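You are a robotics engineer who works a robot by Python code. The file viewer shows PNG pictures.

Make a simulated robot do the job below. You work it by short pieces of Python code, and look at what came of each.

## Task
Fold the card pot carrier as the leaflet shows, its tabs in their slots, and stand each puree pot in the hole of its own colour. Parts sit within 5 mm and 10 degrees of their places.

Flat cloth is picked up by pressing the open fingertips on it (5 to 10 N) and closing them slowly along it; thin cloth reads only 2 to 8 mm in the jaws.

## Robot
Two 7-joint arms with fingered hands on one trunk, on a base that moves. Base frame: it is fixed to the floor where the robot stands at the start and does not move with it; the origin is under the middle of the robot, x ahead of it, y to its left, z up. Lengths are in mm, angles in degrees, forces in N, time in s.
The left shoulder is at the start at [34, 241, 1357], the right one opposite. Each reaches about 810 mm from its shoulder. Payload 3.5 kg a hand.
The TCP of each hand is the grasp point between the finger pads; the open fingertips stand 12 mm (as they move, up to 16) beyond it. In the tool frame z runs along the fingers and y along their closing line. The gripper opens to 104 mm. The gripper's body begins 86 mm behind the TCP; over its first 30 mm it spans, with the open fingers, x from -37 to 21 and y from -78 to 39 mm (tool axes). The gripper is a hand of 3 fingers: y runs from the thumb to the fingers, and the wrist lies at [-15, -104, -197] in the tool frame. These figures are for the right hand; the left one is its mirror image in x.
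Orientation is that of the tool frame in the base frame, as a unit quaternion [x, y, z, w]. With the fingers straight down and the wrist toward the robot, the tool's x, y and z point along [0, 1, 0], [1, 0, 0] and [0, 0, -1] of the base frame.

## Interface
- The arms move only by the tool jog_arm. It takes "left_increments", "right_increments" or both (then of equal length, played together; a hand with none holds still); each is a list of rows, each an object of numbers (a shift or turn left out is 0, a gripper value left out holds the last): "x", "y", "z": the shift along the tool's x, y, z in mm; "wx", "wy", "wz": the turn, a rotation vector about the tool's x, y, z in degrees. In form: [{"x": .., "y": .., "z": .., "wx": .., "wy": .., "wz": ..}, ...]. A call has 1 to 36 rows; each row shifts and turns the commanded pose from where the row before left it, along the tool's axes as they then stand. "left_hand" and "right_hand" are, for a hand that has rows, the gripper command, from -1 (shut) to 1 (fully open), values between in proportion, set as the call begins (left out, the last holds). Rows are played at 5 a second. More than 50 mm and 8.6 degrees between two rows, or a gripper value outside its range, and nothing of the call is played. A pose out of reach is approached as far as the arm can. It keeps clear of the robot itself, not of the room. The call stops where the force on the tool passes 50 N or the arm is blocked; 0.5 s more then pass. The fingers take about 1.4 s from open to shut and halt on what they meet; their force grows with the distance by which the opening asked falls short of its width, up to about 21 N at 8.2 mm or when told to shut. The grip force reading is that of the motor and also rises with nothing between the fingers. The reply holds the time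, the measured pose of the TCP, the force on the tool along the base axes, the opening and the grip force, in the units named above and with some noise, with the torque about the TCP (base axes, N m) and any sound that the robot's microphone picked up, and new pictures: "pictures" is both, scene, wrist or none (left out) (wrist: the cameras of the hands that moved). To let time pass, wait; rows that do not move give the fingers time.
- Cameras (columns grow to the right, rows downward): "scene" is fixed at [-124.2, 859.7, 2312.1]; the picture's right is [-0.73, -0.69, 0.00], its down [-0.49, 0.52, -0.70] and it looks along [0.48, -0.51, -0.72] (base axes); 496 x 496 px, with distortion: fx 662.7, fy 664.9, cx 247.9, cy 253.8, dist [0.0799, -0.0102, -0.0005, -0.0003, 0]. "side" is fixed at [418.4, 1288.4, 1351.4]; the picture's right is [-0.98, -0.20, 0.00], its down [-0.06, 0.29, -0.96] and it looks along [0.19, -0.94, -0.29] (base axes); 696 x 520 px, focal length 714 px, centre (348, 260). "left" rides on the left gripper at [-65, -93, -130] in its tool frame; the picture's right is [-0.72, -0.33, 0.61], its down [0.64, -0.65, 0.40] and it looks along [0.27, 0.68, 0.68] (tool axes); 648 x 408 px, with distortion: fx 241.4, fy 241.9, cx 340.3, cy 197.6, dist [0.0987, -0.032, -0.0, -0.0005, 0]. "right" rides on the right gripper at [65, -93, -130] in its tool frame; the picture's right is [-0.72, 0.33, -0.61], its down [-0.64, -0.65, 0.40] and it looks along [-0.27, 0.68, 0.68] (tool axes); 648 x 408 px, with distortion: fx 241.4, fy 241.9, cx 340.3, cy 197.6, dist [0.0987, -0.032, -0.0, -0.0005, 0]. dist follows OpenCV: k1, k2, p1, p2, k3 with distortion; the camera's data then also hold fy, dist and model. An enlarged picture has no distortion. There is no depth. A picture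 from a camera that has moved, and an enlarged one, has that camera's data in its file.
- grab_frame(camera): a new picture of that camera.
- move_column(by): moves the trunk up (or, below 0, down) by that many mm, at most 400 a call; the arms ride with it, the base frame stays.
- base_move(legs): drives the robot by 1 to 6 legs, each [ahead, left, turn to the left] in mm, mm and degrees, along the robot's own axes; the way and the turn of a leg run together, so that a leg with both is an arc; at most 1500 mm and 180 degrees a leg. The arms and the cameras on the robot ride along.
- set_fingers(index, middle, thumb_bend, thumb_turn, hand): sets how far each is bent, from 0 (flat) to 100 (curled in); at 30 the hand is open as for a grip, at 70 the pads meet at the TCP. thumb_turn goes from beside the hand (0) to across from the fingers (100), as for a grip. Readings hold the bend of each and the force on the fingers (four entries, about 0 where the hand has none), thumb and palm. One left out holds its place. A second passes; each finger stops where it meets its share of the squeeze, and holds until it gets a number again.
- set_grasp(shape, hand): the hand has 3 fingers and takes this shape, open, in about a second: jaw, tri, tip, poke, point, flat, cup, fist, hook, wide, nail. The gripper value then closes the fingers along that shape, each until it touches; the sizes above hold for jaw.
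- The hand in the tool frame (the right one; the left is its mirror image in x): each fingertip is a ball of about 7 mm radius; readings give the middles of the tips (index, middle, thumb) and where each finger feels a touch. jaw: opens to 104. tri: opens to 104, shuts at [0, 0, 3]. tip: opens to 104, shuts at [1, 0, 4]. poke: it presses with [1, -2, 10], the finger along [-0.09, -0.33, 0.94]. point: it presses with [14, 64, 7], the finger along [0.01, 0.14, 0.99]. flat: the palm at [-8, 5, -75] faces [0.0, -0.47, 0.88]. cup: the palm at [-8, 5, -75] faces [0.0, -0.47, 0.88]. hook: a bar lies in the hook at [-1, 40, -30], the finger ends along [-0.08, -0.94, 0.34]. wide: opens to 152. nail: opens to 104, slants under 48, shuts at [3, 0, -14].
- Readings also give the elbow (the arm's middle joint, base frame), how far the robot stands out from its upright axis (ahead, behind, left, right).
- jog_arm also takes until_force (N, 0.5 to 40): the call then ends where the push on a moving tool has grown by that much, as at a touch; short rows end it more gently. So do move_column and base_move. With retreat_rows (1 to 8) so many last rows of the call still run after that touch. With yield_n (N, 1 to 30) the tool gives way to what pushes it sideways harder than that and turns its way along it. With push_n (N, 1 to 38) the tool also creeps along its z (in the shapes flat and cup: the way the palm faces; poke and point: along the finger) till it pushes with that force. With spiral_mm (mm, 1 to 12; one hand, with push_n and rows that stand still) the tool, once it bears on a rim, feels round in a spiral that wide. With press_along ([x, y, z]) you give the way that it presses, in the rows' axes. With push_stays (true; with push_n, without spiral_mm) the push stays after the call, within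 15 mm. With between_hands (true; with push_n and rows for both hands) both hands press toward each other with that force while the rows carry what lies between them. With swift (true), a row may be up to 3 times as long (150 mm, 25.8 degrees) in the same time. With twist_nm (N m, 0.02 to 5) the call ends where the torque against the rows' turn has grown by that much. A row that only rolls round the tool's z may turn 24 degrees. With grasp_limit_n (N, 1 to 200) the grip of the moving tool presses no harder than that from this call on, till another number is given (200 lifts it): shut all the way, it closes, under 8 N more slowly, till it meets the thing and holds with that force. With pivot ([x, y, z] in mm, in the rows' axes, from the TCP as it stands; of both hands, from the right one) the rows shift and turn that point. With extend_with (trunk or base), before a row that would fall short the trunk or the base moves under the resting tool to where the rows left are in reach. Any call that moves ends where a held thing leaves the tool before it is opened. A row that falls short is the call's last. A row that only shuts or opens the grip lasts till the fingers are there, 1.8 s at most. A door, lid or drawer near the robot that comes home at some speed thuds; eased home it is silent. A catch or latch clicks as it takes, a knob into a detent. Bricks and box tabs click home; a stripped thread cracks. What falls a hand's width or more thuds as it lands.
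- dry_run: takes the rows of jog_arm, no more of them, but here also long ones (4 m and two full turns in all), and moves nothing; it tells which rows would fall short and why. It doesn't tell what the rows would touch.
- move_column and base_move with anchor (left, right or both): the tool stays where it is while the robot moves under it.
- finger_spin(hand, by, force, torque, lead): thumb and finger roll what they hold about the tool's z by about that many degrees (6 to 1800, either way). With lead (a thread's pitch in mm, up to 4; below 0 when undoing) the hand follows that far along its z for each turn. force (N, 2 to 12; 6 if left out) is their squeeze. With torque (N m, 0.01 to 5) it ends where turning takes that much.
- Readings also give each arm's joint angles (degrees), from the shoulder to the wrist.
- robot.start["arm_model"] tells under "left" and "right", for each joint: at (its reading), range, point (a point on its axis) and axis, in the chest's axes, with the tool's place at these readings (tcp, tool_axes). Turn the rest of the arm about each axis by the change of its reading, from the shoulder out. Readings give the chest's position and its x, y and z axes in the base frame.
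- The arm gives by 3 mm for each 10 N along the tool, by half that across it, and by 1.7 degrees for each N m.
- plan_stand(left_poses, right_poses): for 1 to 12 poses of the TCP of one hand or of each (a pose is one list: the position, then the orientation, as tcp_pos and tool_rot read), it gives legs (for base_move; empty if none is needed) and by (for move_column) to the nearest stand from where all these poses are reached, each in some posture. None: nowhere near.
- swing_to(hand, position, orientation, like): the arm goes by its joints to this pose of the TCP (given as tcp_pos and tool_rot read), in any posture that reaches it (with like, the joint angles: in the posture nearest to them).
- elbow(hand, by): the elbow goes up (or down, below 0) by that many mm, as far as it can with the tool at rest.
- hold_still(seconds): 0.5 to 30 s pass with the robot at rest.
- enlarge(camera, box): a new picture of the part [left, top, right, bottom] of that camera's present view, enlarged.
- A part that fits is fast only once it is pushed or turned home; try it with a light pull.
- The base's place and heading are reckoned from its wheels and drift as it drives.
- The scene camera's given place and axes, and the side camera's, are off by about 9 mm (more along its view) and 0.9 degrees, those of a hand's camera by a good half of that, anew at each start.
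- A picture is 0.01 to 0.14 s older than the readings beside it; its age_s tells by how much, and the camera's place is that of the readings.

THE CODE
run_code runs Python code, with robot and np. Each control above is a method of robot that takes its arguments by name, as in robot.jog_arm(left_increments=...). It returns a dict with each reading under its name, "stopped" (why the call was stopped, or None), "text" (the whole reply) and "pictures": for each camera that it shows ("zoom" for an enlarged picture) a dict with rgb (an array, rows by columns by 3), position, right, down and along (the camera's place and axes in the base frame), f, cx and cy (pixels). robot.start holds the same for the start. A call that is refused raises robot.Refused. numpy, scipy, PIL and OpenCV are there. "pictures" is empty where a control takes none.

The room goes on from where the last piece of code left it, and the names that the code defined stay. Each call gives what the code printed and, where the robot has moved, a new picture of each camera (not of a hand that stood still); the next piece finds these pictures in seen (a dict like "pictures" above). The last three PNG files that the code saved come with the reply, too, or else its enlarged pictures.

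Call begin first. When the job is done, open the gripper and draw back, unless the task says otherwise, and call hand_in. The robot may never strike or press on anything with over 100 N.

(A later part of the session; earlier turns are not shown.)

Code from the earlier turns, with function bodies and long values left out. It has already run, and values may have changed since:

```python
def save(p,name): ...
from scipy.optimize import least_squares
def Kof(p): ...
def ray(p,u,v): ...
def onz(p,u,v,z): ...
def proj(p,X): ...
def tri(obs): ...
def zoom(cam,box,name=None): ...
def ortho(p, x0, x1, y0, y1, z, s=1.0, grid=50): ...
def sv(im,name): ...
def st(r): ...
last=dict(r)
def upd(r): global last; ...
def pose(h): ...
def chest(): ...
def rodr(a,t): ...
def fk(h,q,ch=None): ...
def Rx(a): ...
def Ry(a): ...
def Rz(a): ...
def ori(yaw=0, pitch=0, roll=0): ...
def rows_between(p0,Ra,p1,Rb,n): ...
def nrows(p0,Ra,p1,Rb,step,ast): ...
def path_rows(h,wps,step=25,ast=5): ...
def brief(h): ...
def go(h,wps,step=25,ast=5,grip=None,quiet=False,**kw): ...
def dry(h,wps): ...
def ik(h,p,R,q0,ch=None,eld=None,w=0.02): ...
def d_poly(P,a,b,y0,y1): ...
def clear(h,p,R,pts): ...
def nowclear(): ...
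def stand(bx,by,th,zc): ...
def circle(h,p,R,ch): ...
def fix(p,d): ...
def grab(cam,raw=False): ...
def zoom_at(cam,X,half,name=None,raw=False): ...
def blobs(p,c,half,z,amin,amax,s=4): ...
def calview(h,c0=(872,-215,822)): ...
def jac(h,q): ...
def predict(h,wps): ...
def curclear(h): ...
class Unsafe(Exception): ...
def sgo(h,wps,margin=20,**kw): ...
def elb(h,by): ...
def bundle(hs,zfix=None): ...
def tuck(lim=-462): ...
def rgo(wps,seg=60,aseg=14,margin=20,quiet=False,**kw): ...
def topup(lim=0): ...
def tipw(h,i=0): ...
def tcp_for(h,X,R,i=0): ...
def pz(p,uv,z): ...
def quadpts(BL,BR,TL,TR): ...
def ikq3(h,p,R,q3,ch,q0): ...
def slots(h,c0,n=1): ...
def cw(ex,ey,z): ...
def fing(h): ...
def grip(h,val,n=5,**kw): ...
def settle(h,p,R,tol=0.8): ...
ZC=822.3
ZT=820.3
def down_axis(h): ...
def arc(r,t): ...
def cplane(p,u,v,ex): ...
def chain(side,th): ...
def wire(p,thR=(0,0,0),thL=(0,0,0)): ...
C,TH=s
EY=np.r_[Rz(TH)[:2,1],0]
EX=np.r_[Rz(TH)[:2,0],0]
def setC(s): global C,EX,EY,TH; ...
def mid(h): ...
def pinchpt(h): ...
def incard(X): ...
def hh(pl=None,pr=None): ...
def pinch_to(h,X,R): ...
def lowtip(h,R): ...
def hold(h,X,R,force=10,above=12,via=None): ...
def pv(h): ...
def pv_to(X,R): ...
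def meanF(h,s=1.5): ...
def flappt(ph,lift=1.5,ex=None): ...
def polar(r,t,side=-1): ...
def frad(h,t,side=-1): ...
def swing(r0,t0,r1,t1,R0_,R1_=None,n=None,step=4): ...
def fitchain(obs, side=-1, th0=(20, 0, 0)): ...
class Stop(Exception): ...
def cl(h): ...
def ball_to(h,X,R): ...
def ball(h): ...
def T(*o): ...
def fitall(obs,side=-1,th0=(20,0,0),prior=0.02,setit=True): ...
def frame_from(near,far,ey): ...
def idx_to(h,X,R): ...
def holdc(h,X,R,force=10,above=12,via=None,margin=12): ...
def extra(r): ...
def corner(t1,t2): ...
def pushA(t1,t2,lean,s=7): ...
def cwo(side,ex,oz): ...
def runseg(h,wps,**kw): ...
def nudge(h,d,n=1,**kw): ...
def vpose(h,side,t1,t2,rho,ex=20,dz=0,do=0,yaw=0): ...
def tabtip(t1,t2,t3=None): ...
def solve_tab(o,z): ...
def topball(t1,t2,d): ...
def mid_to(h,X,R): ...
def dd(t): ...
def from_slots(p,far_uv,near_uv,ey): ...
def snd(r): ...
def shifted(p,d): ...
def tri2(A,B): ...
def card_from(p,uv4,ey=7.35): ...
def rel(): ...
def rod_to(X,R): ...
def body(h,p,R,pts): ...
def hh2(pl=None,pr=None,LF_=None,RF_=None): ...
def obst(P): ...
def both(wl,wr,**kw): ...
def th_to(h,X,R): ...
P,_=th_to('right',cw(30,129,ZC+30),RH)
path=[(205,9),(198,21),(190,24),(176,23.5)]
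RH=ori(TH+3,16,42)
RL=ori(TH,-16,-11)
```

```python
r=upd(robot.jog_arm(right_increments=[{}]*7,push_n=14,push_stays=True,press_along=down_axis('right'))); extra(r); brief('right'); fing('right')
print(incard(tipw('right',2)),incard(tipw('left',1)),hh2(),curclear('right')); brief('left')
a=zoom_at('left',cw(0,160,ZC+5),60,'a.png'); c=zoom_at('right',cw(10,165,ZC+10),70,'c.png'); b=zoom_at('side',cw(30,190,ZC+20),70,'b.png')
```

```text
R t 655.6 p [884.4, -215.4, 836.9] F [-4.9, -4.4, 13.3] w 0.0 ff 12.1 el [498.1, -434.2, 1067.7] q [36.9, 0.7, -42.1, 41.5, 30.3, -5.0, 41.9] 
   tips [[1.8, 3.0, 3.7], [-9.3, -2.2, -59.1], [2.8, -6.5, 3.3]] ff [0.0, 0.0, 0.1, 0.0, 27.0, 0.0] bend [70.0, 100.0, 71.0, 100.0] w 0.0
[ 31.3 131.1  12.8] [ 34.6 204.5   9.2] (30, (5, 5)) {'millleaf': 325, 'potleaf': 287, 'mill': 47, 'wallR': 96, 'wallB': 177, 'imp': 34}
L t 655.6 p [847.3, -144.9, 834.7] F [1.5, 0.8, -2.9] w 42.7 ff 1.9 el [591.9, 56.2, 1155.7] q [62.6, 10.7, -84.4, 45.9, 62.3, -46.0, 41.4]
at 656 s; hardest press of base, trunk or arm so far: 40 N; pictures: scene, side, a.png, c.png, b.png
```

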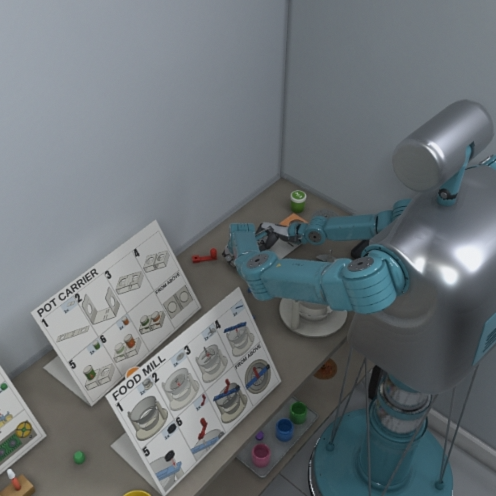

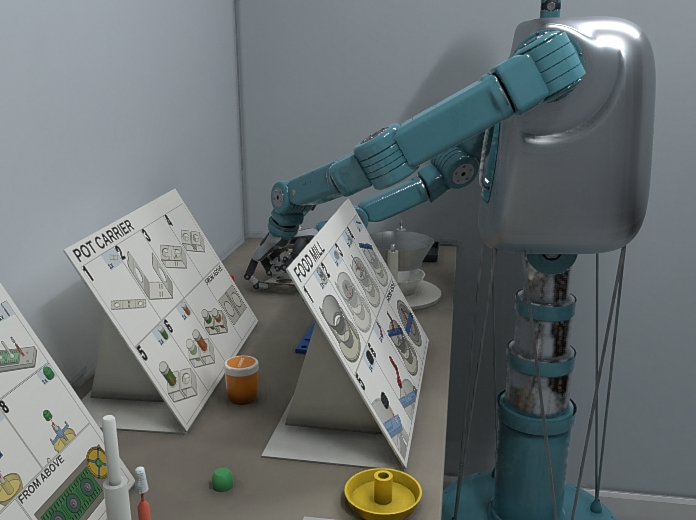

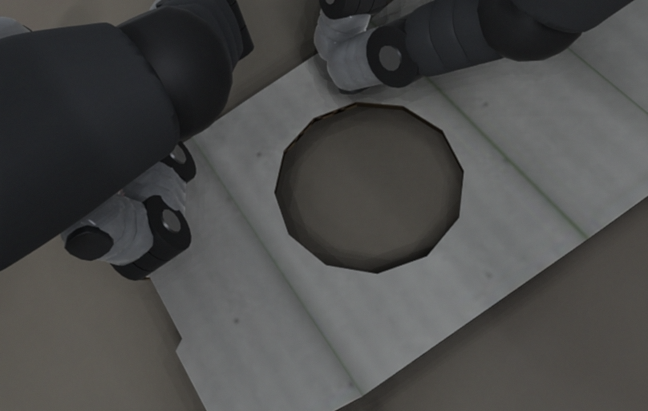

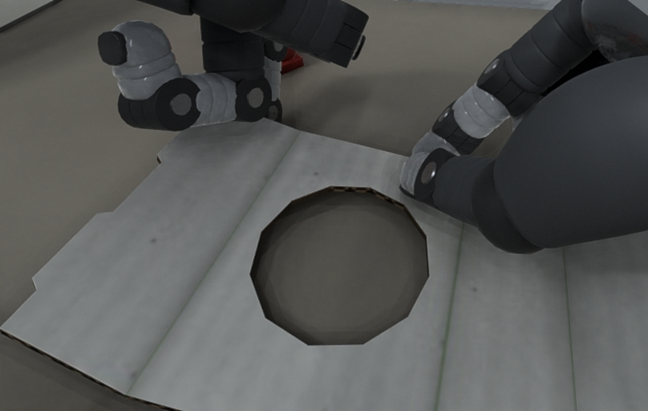

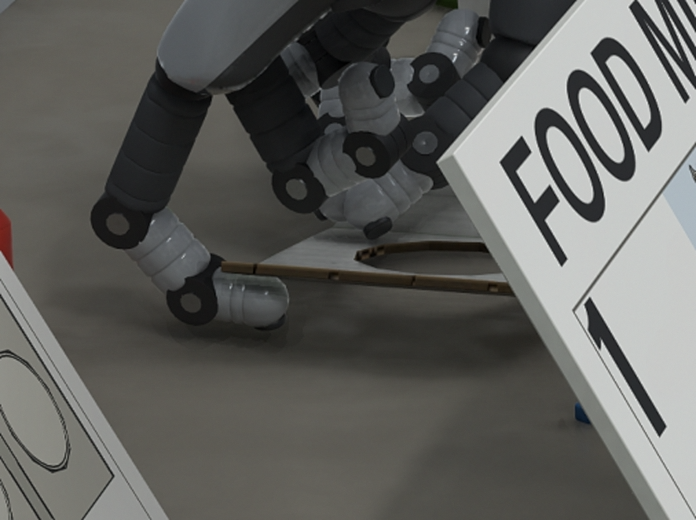

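```python
tuck(-460)
r=runseg('right',[th_to('right',cw(33,131,ZC+24),RH)],step=4)
r=runseg('right',[th_to('right',cw(34,139,ZC+26),RH)],step=4)
print(hh2())
r=runseg('right',[th_to('right',cw(34,139,ZC+14),RH)],step=2.5)
r=upd(robot.jog_arm(right_increments=[{}]*8,push_n=17,push_stays=True,press_along=down_axis('right'))); extra(r); brief('right'); fing('right')
print(incard(tipw('right',2)),incard(tipw('left',1)),hh2(),curclear('right')); brief('left')
a=zoom_at('left',cw(0,160,ZC+5),60,'a.png'); c=zoom_at('right',cw(10,165,ZC+10),70,'c.png'); b=zoom_at('side',cw(30,190,ZC+20),70,'b.png')
```

```text
(13, (5, 5))
R t 661.6 p [890.7, -204.7, 840.0] F [-3.6, -2.9, 16.0] w 0.0 ff 11.9 el [507.3, -419.1, 1080.0] q [39.4, -1.2, -44.2, 36.9, 32.0, -2.9, 42.2] 
   tips [[2.8, 0.6, 3.0], [-8.2, -3.3, -55.4], [-1.6, -5.9, 1.2]] ff [0.1, 0.0, 0.1, 0.0, 32.7, 0.1] bend [70.0, 98.0, 71.0, 100.0] w 0.0
[ 37.3 137.5  14.5] [ 34.1 206.3  10.1] (20, (5, 5)) {'millleaf': 318, 'potleaf': 276, 'mill': 47, 'wallR': 101, 'wallB': 172, 'imp': 37}
L t 661.6 p [846.7, -143.2, 834.8] F [1.4, 0.7, -4.1] w 42.3 ff 2.0 el [592.2, 56.6, 1155.4] q [62.6, 10.6, -84.3, 45.7, 62.5, -46.1, 41.2]
at 662 s; hardest press of base, trunk or arm so far: 40 N; pictures: scene, right, side, a.png, c.png, b.png
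```

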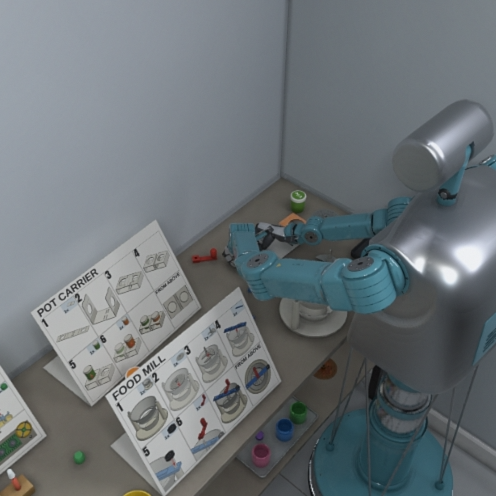

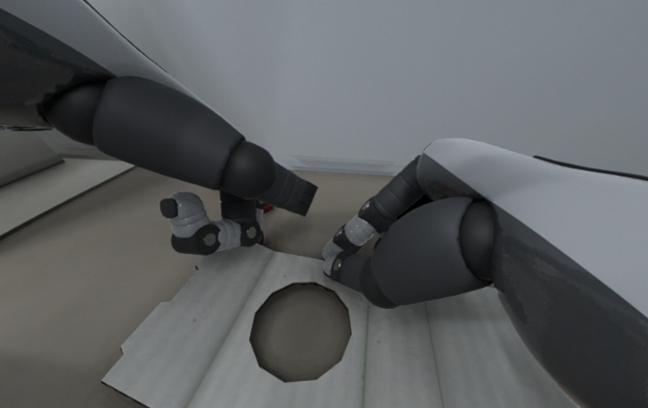

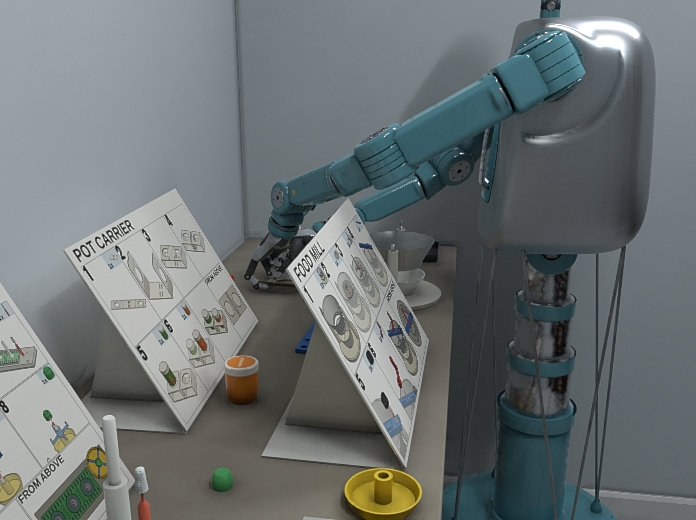

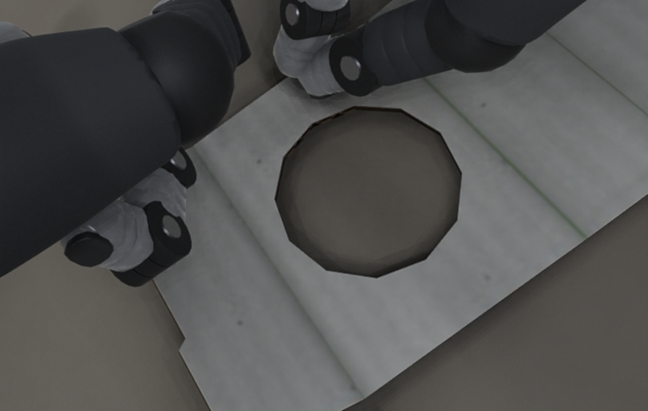

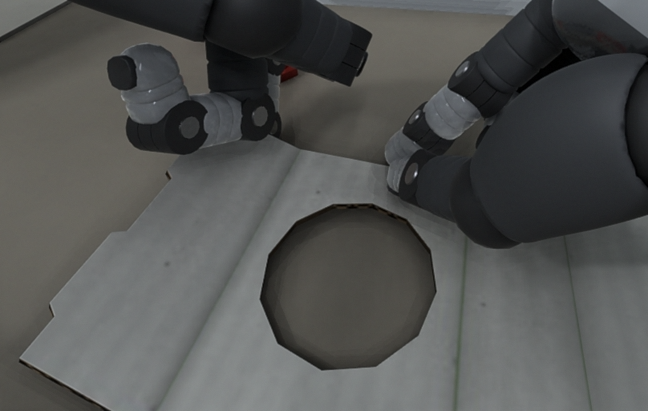

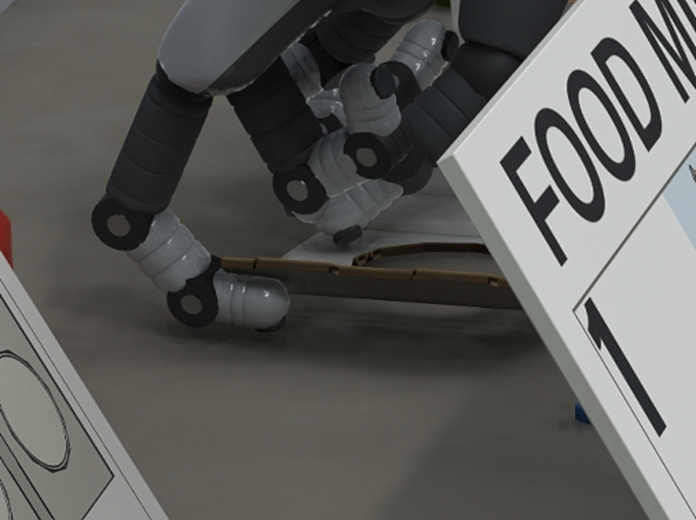

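```python
def Fc(h): F=np.array(last[h+'_force']); return np.round([F@EX,F@EY,F[2]],1)
for o,z_ in [(202,15),(196,21.5),(189,26)]:
    r=runseg('left',[rod_to(cw(33,o,ZC+z_),RL)],step=2.5,until_force=9)
    print((o,z_),incard(tipw('left',1)),Fc('left'),Fc('right'),incard(tipw('right',2)),last['left_finger forces'],hh2())
a=zoom_at('left',cw(0,160,ZC+5),60,'a.png'); c=zoom_at('right',cw(10,165,ZC+10),70,'c.png'); b=zoom_at('side',cw(30,190,ZC+20),70,'b.png')
```

```text
(202, 15) [ 35.  201.6  14.6] [ 0.7  1.9 -4.1] [-2.  -1.9 15.9] [ 37.1 139.3  13.3] [0.0, 3.9, 0.1, 0.1, 0.0, 0.0] (20, (5, 5))
(196, 21.5) [ 31.8 197.5  22.9] [ 1.2  2.3 -1. ] [-3.8 -3.3 15.2] [ 38.2 138.1  11.2] [0.1, 2.6, 0.0, 0.0, 0.1, 0.0] (23, (5, 5))
(189, 26) [ 34.8 188.9  25.9] [ 0.1  2.2 -1.1] [-2.3 -3.4 15.7] [ 38.2 138.2  11.1] [0.0, 2.2, 0.0, 0.1, 0.0, 0.0] (23, (5, 5))
at 668 s; hardest press of base, trunk or arm so far: 40 N; pictures: scene, left, side, a.png, c.png, b.png
```

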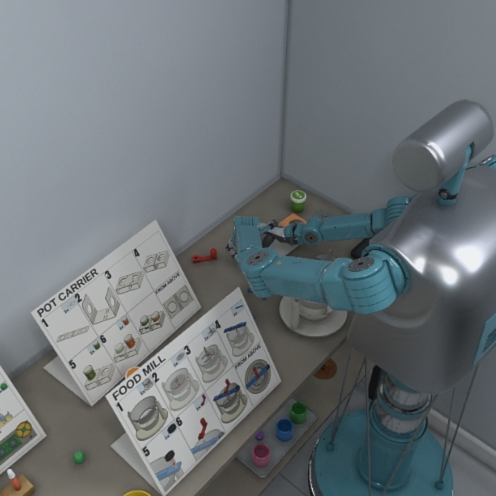

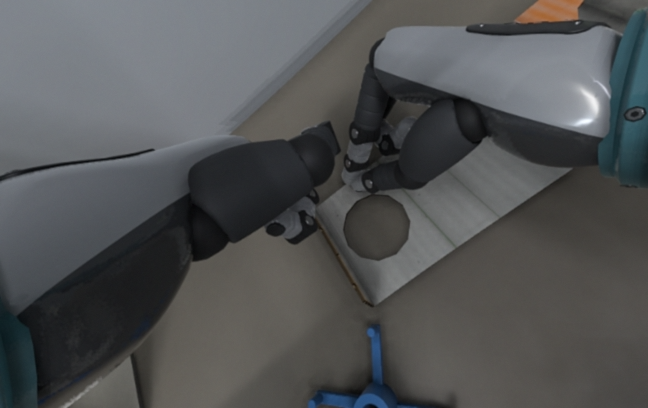

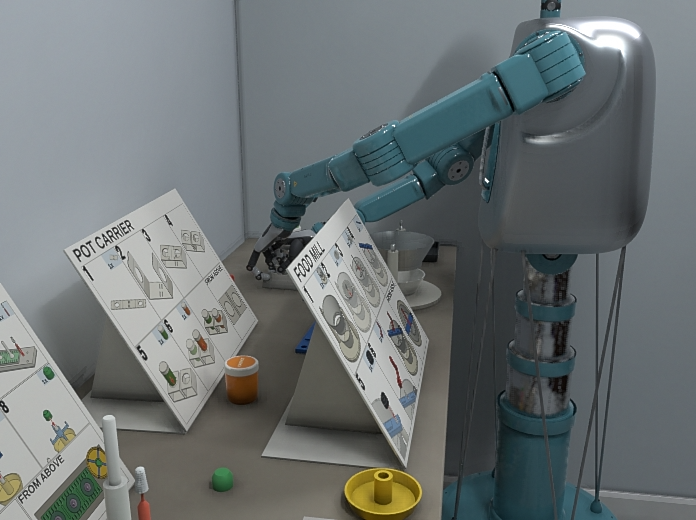

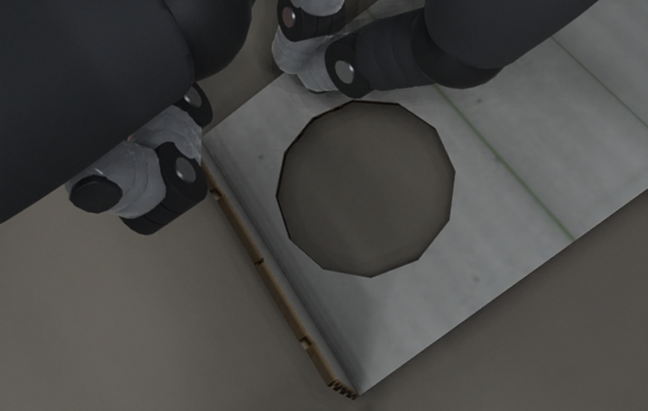

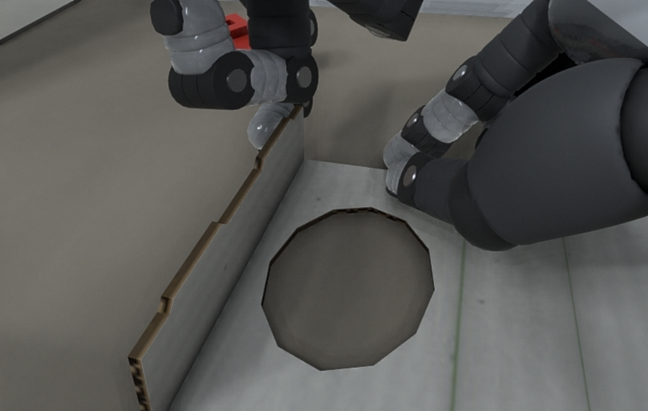

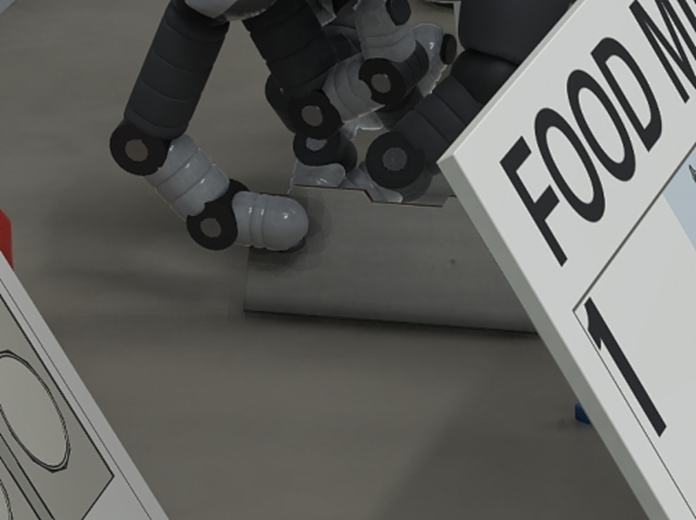

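```python
for o,z_ in [(182,26),(175.5,24.5)]:
    r=runseg('left',[rod_to(cw(33,o,ZC+z_),RL)],step=2.5,until_force=9)
    print((o,z_),incard(tipw('left',1)),Fc('left'),Fc('right'),incard(tipw('right',2)),last['left_finger forces'],hh2())
c0=zoom_at('right',cw(0,165,ZC+10),80,'b.png')
r=runseg('left',[rod_to(cw(33,184,ZC+27),RL),rod_to(cw(33,198,ZC+27),RL)],step=4); print(Fc('left'))
a=zoom_at('left',cw(-10,170,ZC+10),60,'a.png'); c=zoom_at('right',cw(0,165,ZC+10),80,'c.png')
```

```text
(182, 26) [ 35.  183.2  26.7] [-0.4  1.7 -0.5] [-4.1 -2.  15.8] [ 38.1 138.1  10.9] [0.0, 2.3, 0.0, 0.0, 0.0, 0.1] (18, (8, 4))
(175.5, 24.5) [ 33.2 175.2  26.2] [0.3 3.6 0.7] [-2.4 -2.9 15.2] [ 37.9 138.3  10.9] [0.0, 3.2, 0.0, 0.1, 0.0, 0.0] (11, (8, 4))
[ 0.1 -0.9  0.6]
at 675 s; hardest press of base, trunk or arm so far: 40 N; pictures: scene, left, side, b.png, a.png, c.png
```

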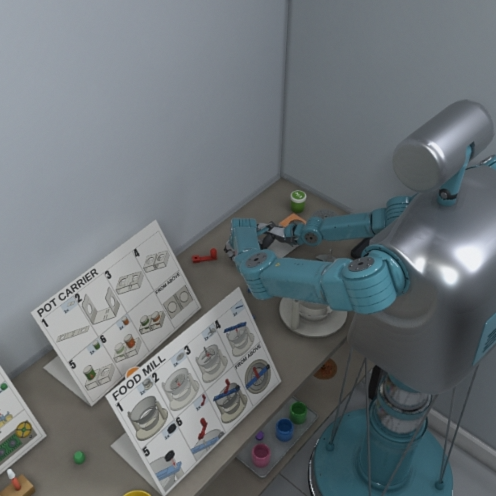

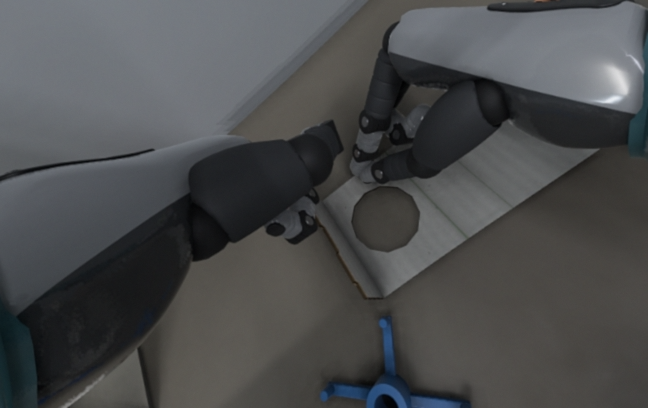

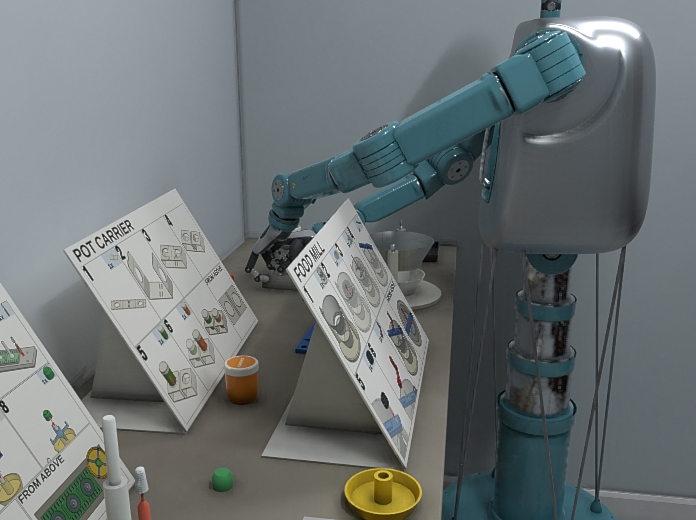

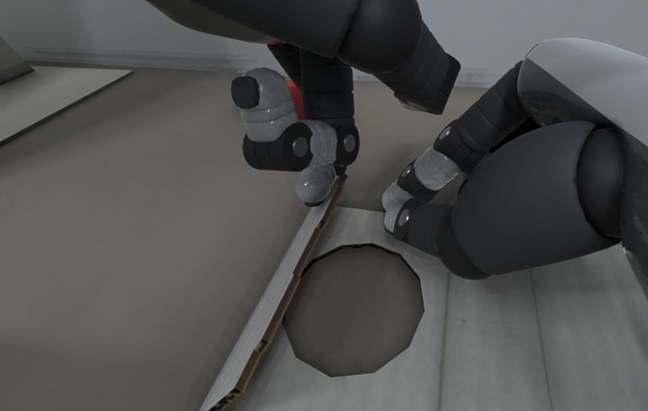

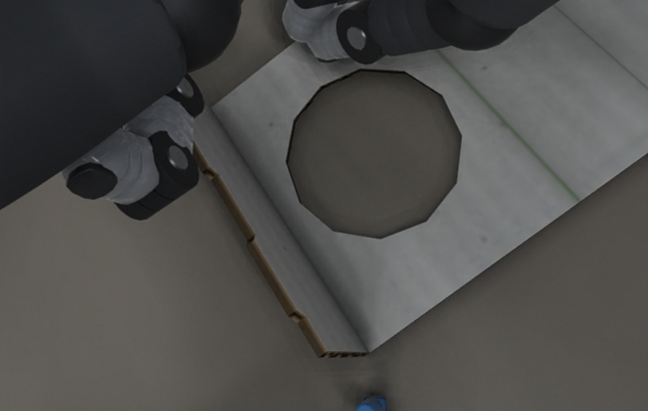

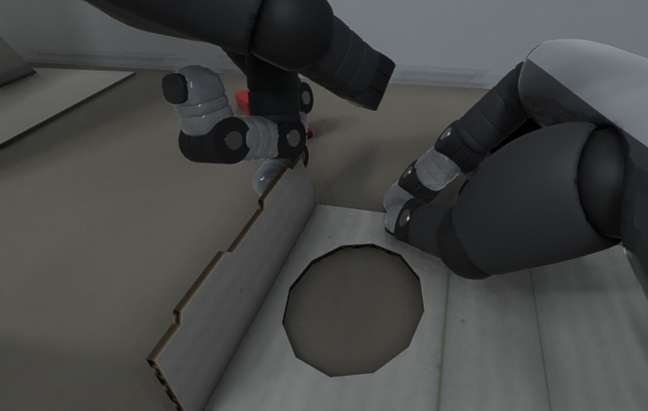

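```python
T,e_=tri([(a,324,352),(c,156,363)]); print('end near inner',incard(T),e_)
B=onz(a,368,351,ZC); print('h3 near',incard(B),'h3 far',incard(onz(a,213,107,ZC)),incard(onz(c,318,205,ZC)),'h2 near',incard(onz(a,580,203,ZC)))
d=incard(T)-incard(B); print(np.degrees(np.arctan2(d[2],d[1])),np.hypot(d[1],d[2]))
# single-view: ray to circle of radius 33 about h3
for p_,uv in ((a,(324,352)),(c,(156,363)),(c0,(243,397))):
    f=lambda x:(lambda X,o,r_:(X-o)-r_*((X-o)@r_))(cw(x[1],incard(B)[1]+33*np.cos(np.radians(x[0])),ZC+33*np.sin(np.radians(x[0]))),*ray(p_,*uv))
    print(least_squares(f,[85,-43]).x)
```

```text
end near inner [-42.6 187.6  29.2] [0.4, 0.4]
h3 near [-45.8 183.8   0. ] h3 far [ 46.  185.5   0. ] [ 45.8 186.3   0. ] h2 near [-44.6 114.2   0. ]
82.58536970902531 29.446222168556698
[ 84.7 -43.4]
[ 88.3 -43.5]
[128.8 -43.6]
at 675 s; hardest press of base, trunk or arm so far: 40 N; pictures: none, as the robot has not moved
```

```python
r=runseg('left',[rod_to(cw(33,184,ZC+27),RL),rod_to(cw(33,173.3,ZC+23.8),RL)],step=3,until_force=9)
print(incard(tipw('left',1)),Fc('left'),Fc('right'),hh2())
r=runseg('left',[rod_to(cw(33,184,ZC+27),RL),rod_to(cw(33,198,ZC+27),RL)],step=4); print(Fc('left'))
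a=zoom_at('left',cw(-10,170,ZC+10),60,'a.png'); c=zoom_at('right',cw(0,165,ZC+10),80,'c.png')
```

```text
[ 34.  175.7  26.4] [-0.4  2.9  0.6] [-4.4 -3.2 16.1] (9, (8, 4))
[ 0.3 -0.3  0.2]
at 681 s; hardest press of base, trunk or arm so far: 40 N; pictures: scene, side, a.png, c.png
```

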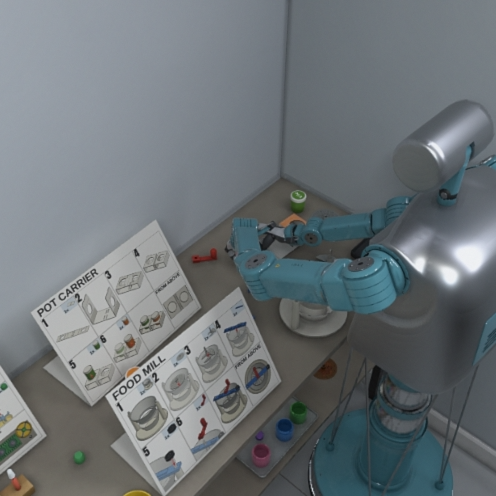

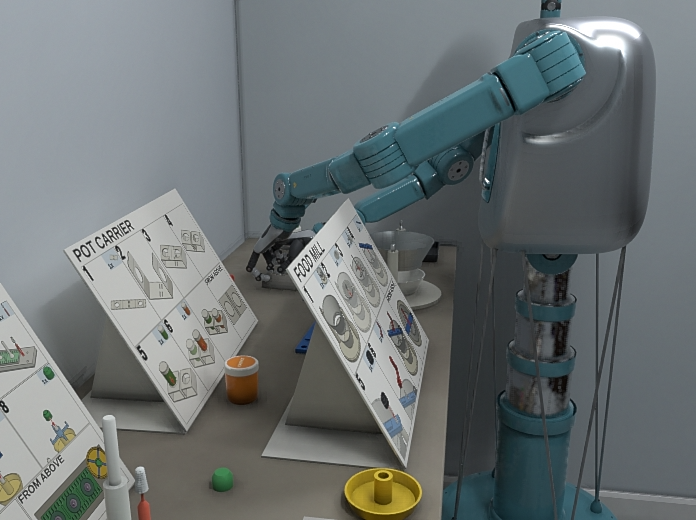

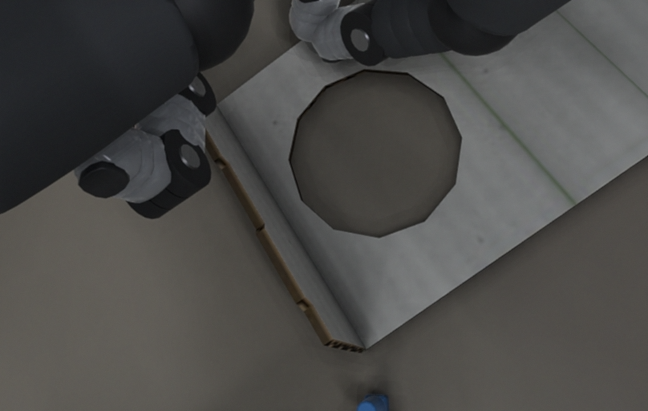

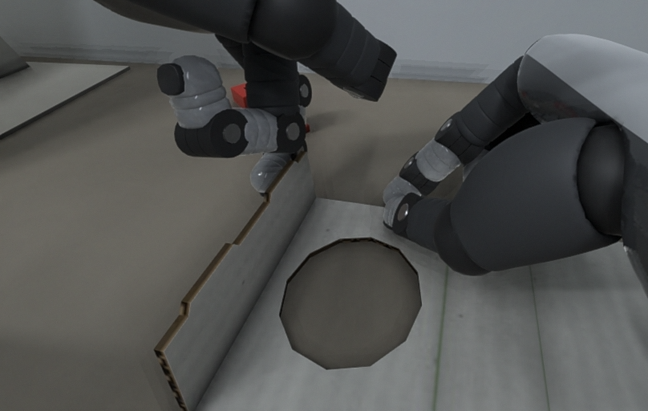

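```python
T,e_=tri([(a,330,341),(c,163,354)]); print('end near inner',incard(T),e_)
B=onz(a,365,347,ZC); print('h3 near',incard(B),'h3 far',incard(onz(a,216,104,ZC)),incard(onz(c,316,198,ZC)),'h2 near',incard(onz(a,576,205,ZC)))
d=incard(T)-incard(B); print(np.degrees(np.arctan2(d[2],d[1])),np.hypot(d[1],d[2]))
r=runseg('left',[rod_to(cw(36,212,ZC+30),RL)],step=5)
tuck(-460)
r=runseg('right',[th_to('right',cw(33,125,ZC+30),RH)],step=4); 
r=runseg('right',[th_to('right',cw(20,70,ZC+60),ori(TH,10,30))],step=10,ast=3); brief('right')
a=zoom_at('left',cw(0,130,ZC+10),90,'a.png'); c=zoom_at('right',cw(0,130,ZC+10),90,'c.png'); b=zoom_at('side',cw(30,190,ZC+20),70,'b.png')
```

```text
end near inner [-43.3 182.7  34.4] [0.2, 0.2]
h3 near [-45. 183.   0.] h3 far [ 46.1 184.4   0. ] [ 47.5 187.3   0. ] h2 near [-44.5 114.4   0. ]
90.49965982886371 34.401308114663316
R t 686.2 p [868.9, -267.9, 887.8] F [-0.2, -0.1, 0.7] w 0.0 ff 11.8 el [466.7, -465.4, 1046.2] q [29.0, 6.3, -29.2, 72.5, 14.7, -38.5, 41.4]
at 686 s; hardest press of base, trunk or arm so far: 40 N; pictures: scene, right, left, side, a.png, c.png, b.png
```

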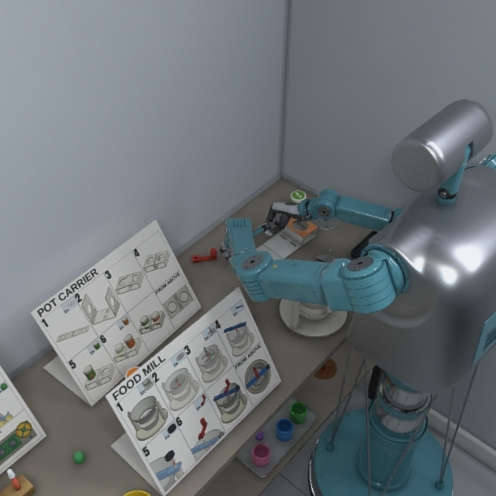

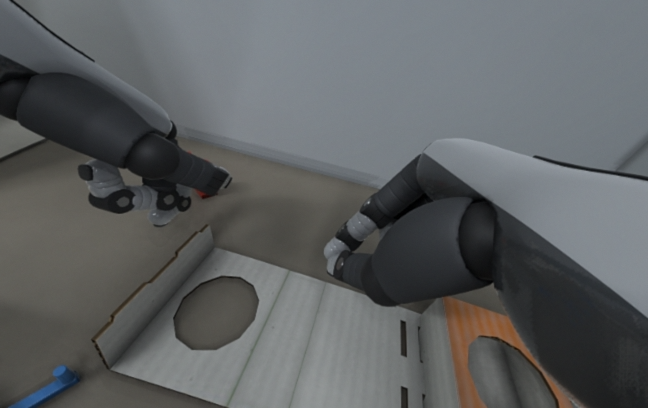

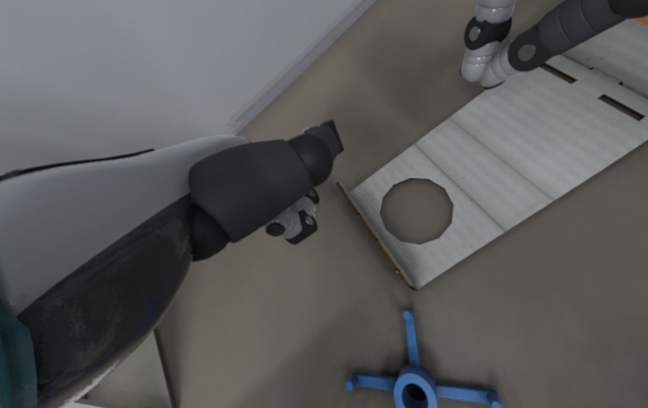

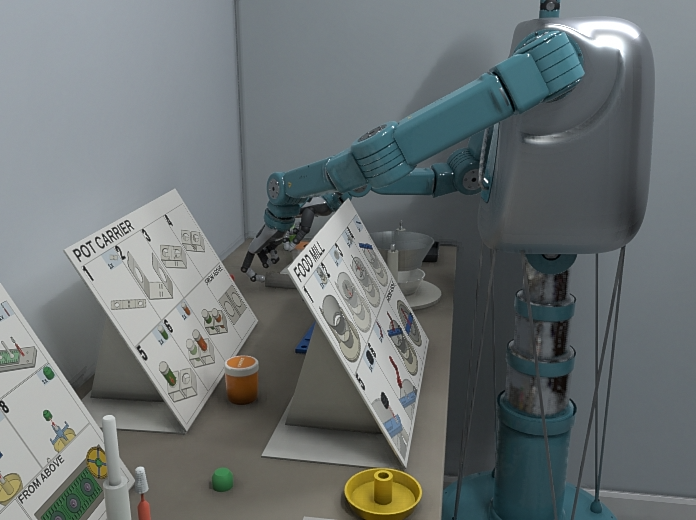

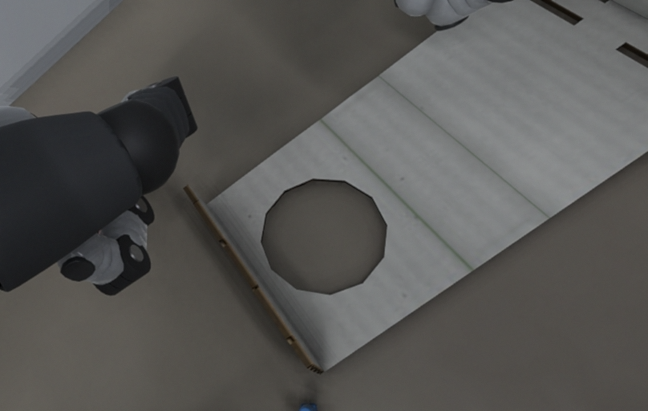

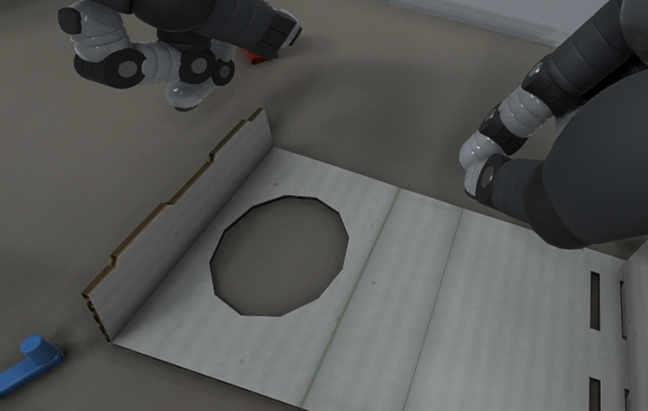

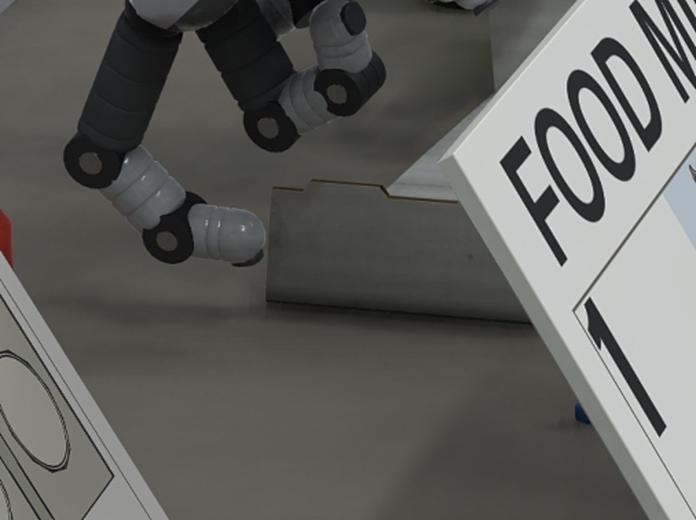

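```python
setC((C+(3.2*EY+0.5*EX)[:2],TH))
r=runseg('left',[rod_to(cw(0,203,ZC+24),RL)],step=8,until_force=3)
r=runseg('left',[rod_to(cw(0,177,ZC+24),RL)],step=3,until_force=3); print(Fc('left'),incard(tipw('left',1)))
r=runseg('left',[rod_to(cw(2,190,ZC+27),RL),rod_to(cw(10,185,ZC+85),RL)],step=8)
a=zoom_at('left',cw(0,100,ZC),110,'a.png'); c=zoom_at('right',cw(0,70,ZC),110,'c.png')
```

```text
[-0.6  0.5  0.3] [  0.6 179.   22.7]
at 693 s; hardest press of base, trunk or arm so far: 40 N; pictures: scene, left, side, a.png, c.png
```

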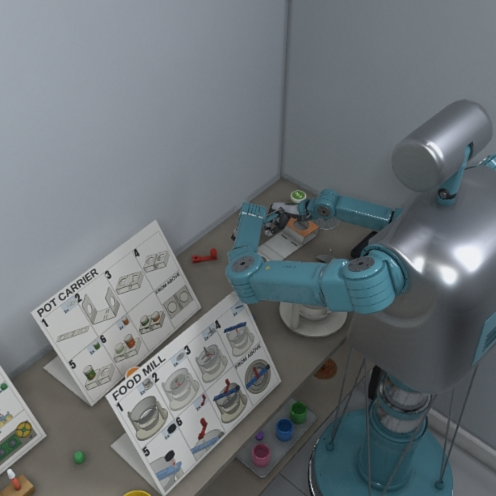

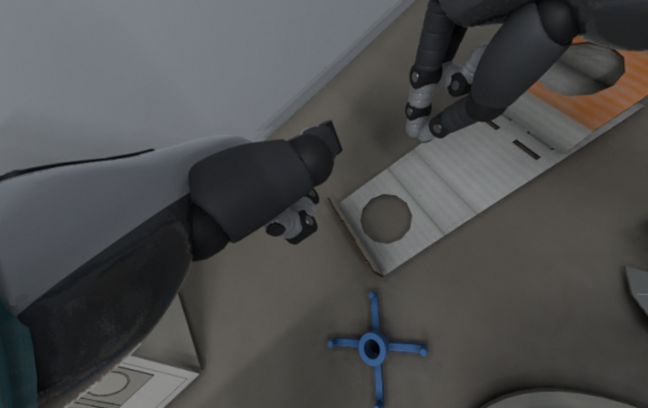

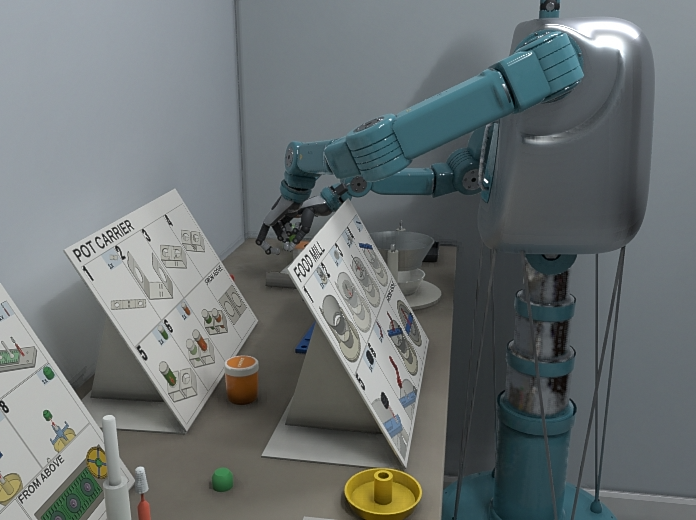

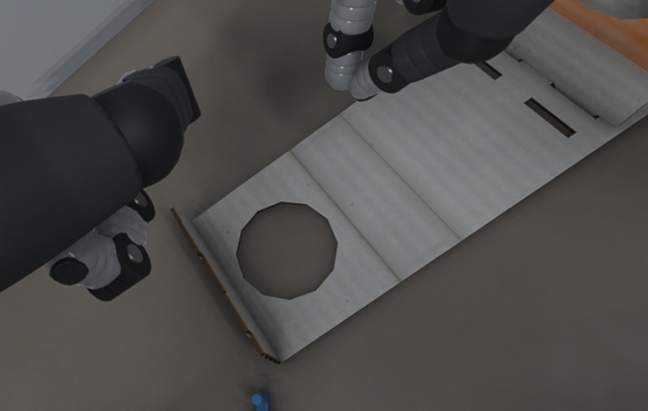

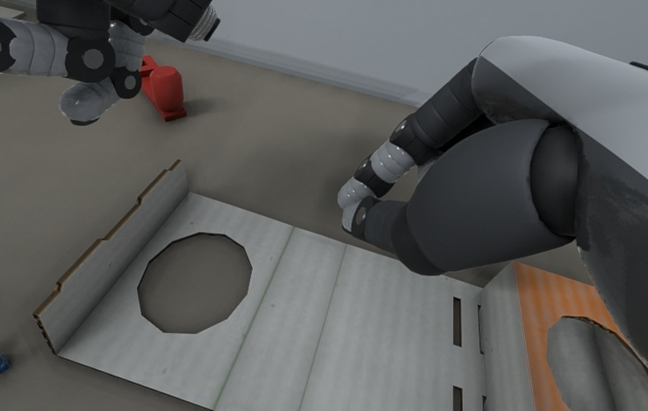

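```python
def fitcard(obs,setit=True):
    W=np.array([onz(p,u,v,ZC+(o[2] if len(o)>2 else 0))[:2] for p,u,v,o in obs]); M=np.array([o[:2] for *_,o in obs],float)
    s=least_squares(lambda x:((M@Rz(x[2])[:2,:2].T+x[:2])-W).ravel(),[C[0],C[1],TH])
    print('card',s.x.round(2),'rms',np.sqrt(np.mean(s.fun**2)).round(2))
    if setit: setC((s.x[:2].copy(),float(s.x[2])))
    return s.x
w=46.25
oa=[(a,193,220,(w,181)),(a,282,361,(-w,181)),(a,290,151,(w,111.5)),(a,400,281,(-w,111.5)),(a,340,114,(w,77.5)),(a,462,240,(-w,77.5)),(a,550,117,(-22,7.35))]
oc=[(c,189,192,(w,181)),(c,58,355,(-w,181)),(c,294,227,(w,111.5)),(c,347,244,(w,77.5)),(c,457,321,(22,7.35))]
fitcard(oa,False); fitcard(oc,False); fitcard(oa+oc)
RH=ori(TH,10,28)
P,_=th_to('right',cw(33,-36,ZC+35+30),RH)
print(predict('right',[(P+[0,0,20],RH),(P-[0,0,22],RH)]))
rgo([(pose('right')[0]+[0,-20,20],None),(P,RH)],margin=15,step=12,ast=4)
r=upd(robot.set_grasp(shape='tip',hand='left')); grip('left',1.0,8)
```

```text
card [ 837.6 -348.    -3.2] rms 0.7
card [ 837.8 -346.3   -3.1] rms 0.34
card [ 837.9 -347.3   -3. ] rms 0.84
({'millleaf': 349, 'potleaf': 339, 'mill': 79, 'wallR': -15, 'wallB': 181, 'imp': 106}, np.float64(2.5459561448648354e-05), array([ 463.1, -536.6, 1060.7]), array([ 29.9,  20.1, -29.3,  70.2,  35. , -33.8,  28.7]))
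R t 699.7 p [874.8, -380.8, 892.7] F [-0.1, 0.4, 0.2] w 0.0 ff 11.9 el [455.7, -512.1, 1049.4] q [27.1, 14.1, -17.5, 74.5, 31.4, -41.8, 21.4] 
    {'millleaf': 440, 'potleaf': 423, 'mill': 142, 'wallR': 20, 'wallB': 180, 'imp': 133}
L t 702.4 p [823.5, -159.4, 911.1] F [-0.2, -0.9, 0.0] w 97.3 ff 0.2 el [598.6, 103.7, 1177.7] q [66.3, 19.4, -81.7, 70.8, 55.5, -59.1, 55.9] 
   tips [[-0.2, 58.5, 1.7], [9.2, -5.2, -46.5], [-0.7, -59.2, 1.5]] ff [0.1, 0.0, 0.0, 0.0, 0.0, 0.0] bend [31.0, 93.0, 30.0, 97.0] w 97.3
at 702 s; hardest press of base, trunk or arm so far: 40 N; pictures: scene, right, left, side
```

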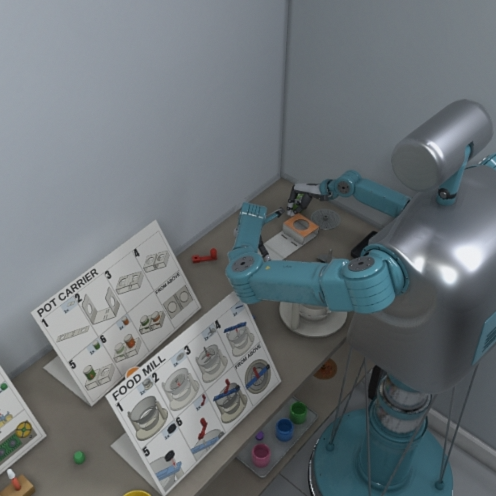

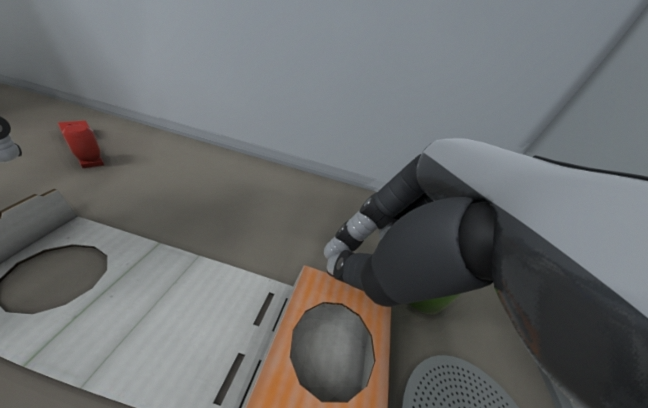

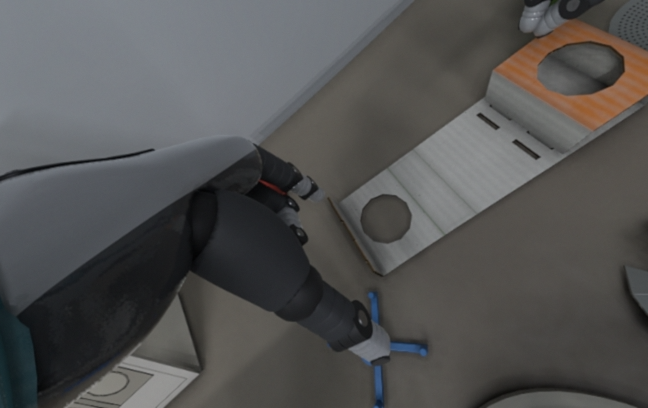

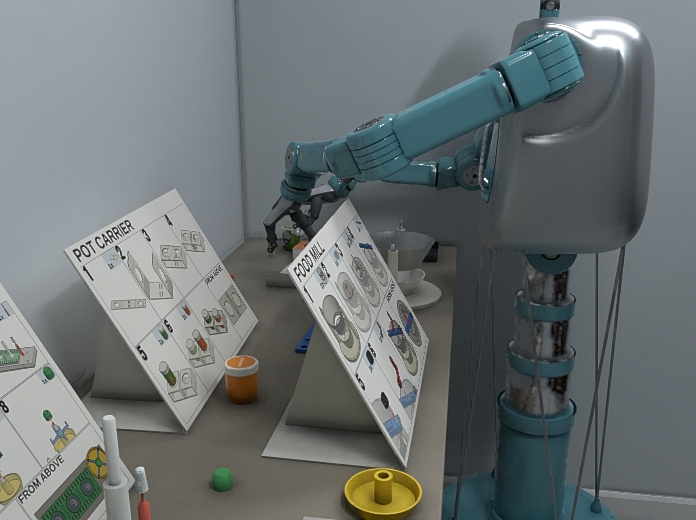

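```python
tuck(-440); print(last['right_elbow']); tuck(-460); print(last['right_elbow'],curclear('right'))
r=sgo('right',[th_to('right',cw(33,-36,ZC+35+13),RH)],margin=12,step=6)
tuck(-460); print(last['right_elbow'])
r=sgo('right',[th_to('right',cw(33,-36,ZC+35+4),RH)],margin=12,step=1.8,until_force=2.0)
r=upd(robot.jog_arm(right_increments=[{}]*5,push_n=11,push_stays=True,press_along=down_axis('right'))); extra(r); brief('right'); fing('right')
print(incard(tipw('right',2)),Fc('right'),curclear('right'))
a=zoom_at('left',cw(0,-20,ZC+15),70,'a.png'); c=zoom_at('right',cw(0,-20,ZC+15),70,'c.png')
```

```text
[452.3, -497.4, 1044.1]
[454.8, -449.6, 1039.8] {'millleaf': 441, 'potleaf': 423, 'mill': 142, 'wallR': 74, 'wallB': 180, 'imp': 133}
R t 707.0 p [874.4, -381.7, 877.5] F [-0.4, 0.2, 0.3] w 0.0 ff 11.7 el [451.5, -466.3, 1040.9] q [25.5, 4.1, -3.3, 71.0, 28.8, -44.3, 5.5] 
   elbow forecast [ 453.1 -453.1 1038.6] min clear wallR 65
[451.5, -466.3, 1040.9]
  >> stopped in row 6 (right hand): the force on the tool changed by as much as was asked; the commanded pose now lies on the row's line, as far along as the tool got
R t 709.3 p [873.4, -381.9, 870.2] F [0.2, -0.3, 0.8] w 0.0 ff 12.1 el [453.1, -492.9, 1043.0] q [26.2, 9.6, -11.7, 69.7, 32.0, -40.1, 12.2] STOP:stopped in row 6 (right hand): the force on the tool changed by as much as was asked; the commanded pose now lies on the row's line, as far along as the tool got
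   elbow forecast [ 453.3 -466.8 1039.9] min clear wallR 39
R t 710.6 p [873.9, -382.4, 869.7] F [-2.2, -0.4, 10.2] w 0.0 ff 11.9 el [452.1, -490.4, 1044.6] q [26.3, 9.6, -11.8, 69.1, 32.3, -39.4, 11.9] 
   tips [[1.8, 2.4, 2.9], [-9.3, -3.2, -59.0], [-4.7, -5.5, 2.4]] ff [0.1, 0.0, 0.0, 0.0, 0.0, 0.1] bend [71.0, 100.0, 71.0, 100.0] w 0.0
[ 32.9 -35.7  42.2] [-2.2 -0.5 10.2] {'millleaf': 446, 'potleaf': 422, 'mill': 137, 'wallR': 39, 'wallB': 182, 'imp': 114}
at 711 s; hardest press of base, trunk or arm so far: 40 N; pictures: scene, right, side, a.png, c.png
```

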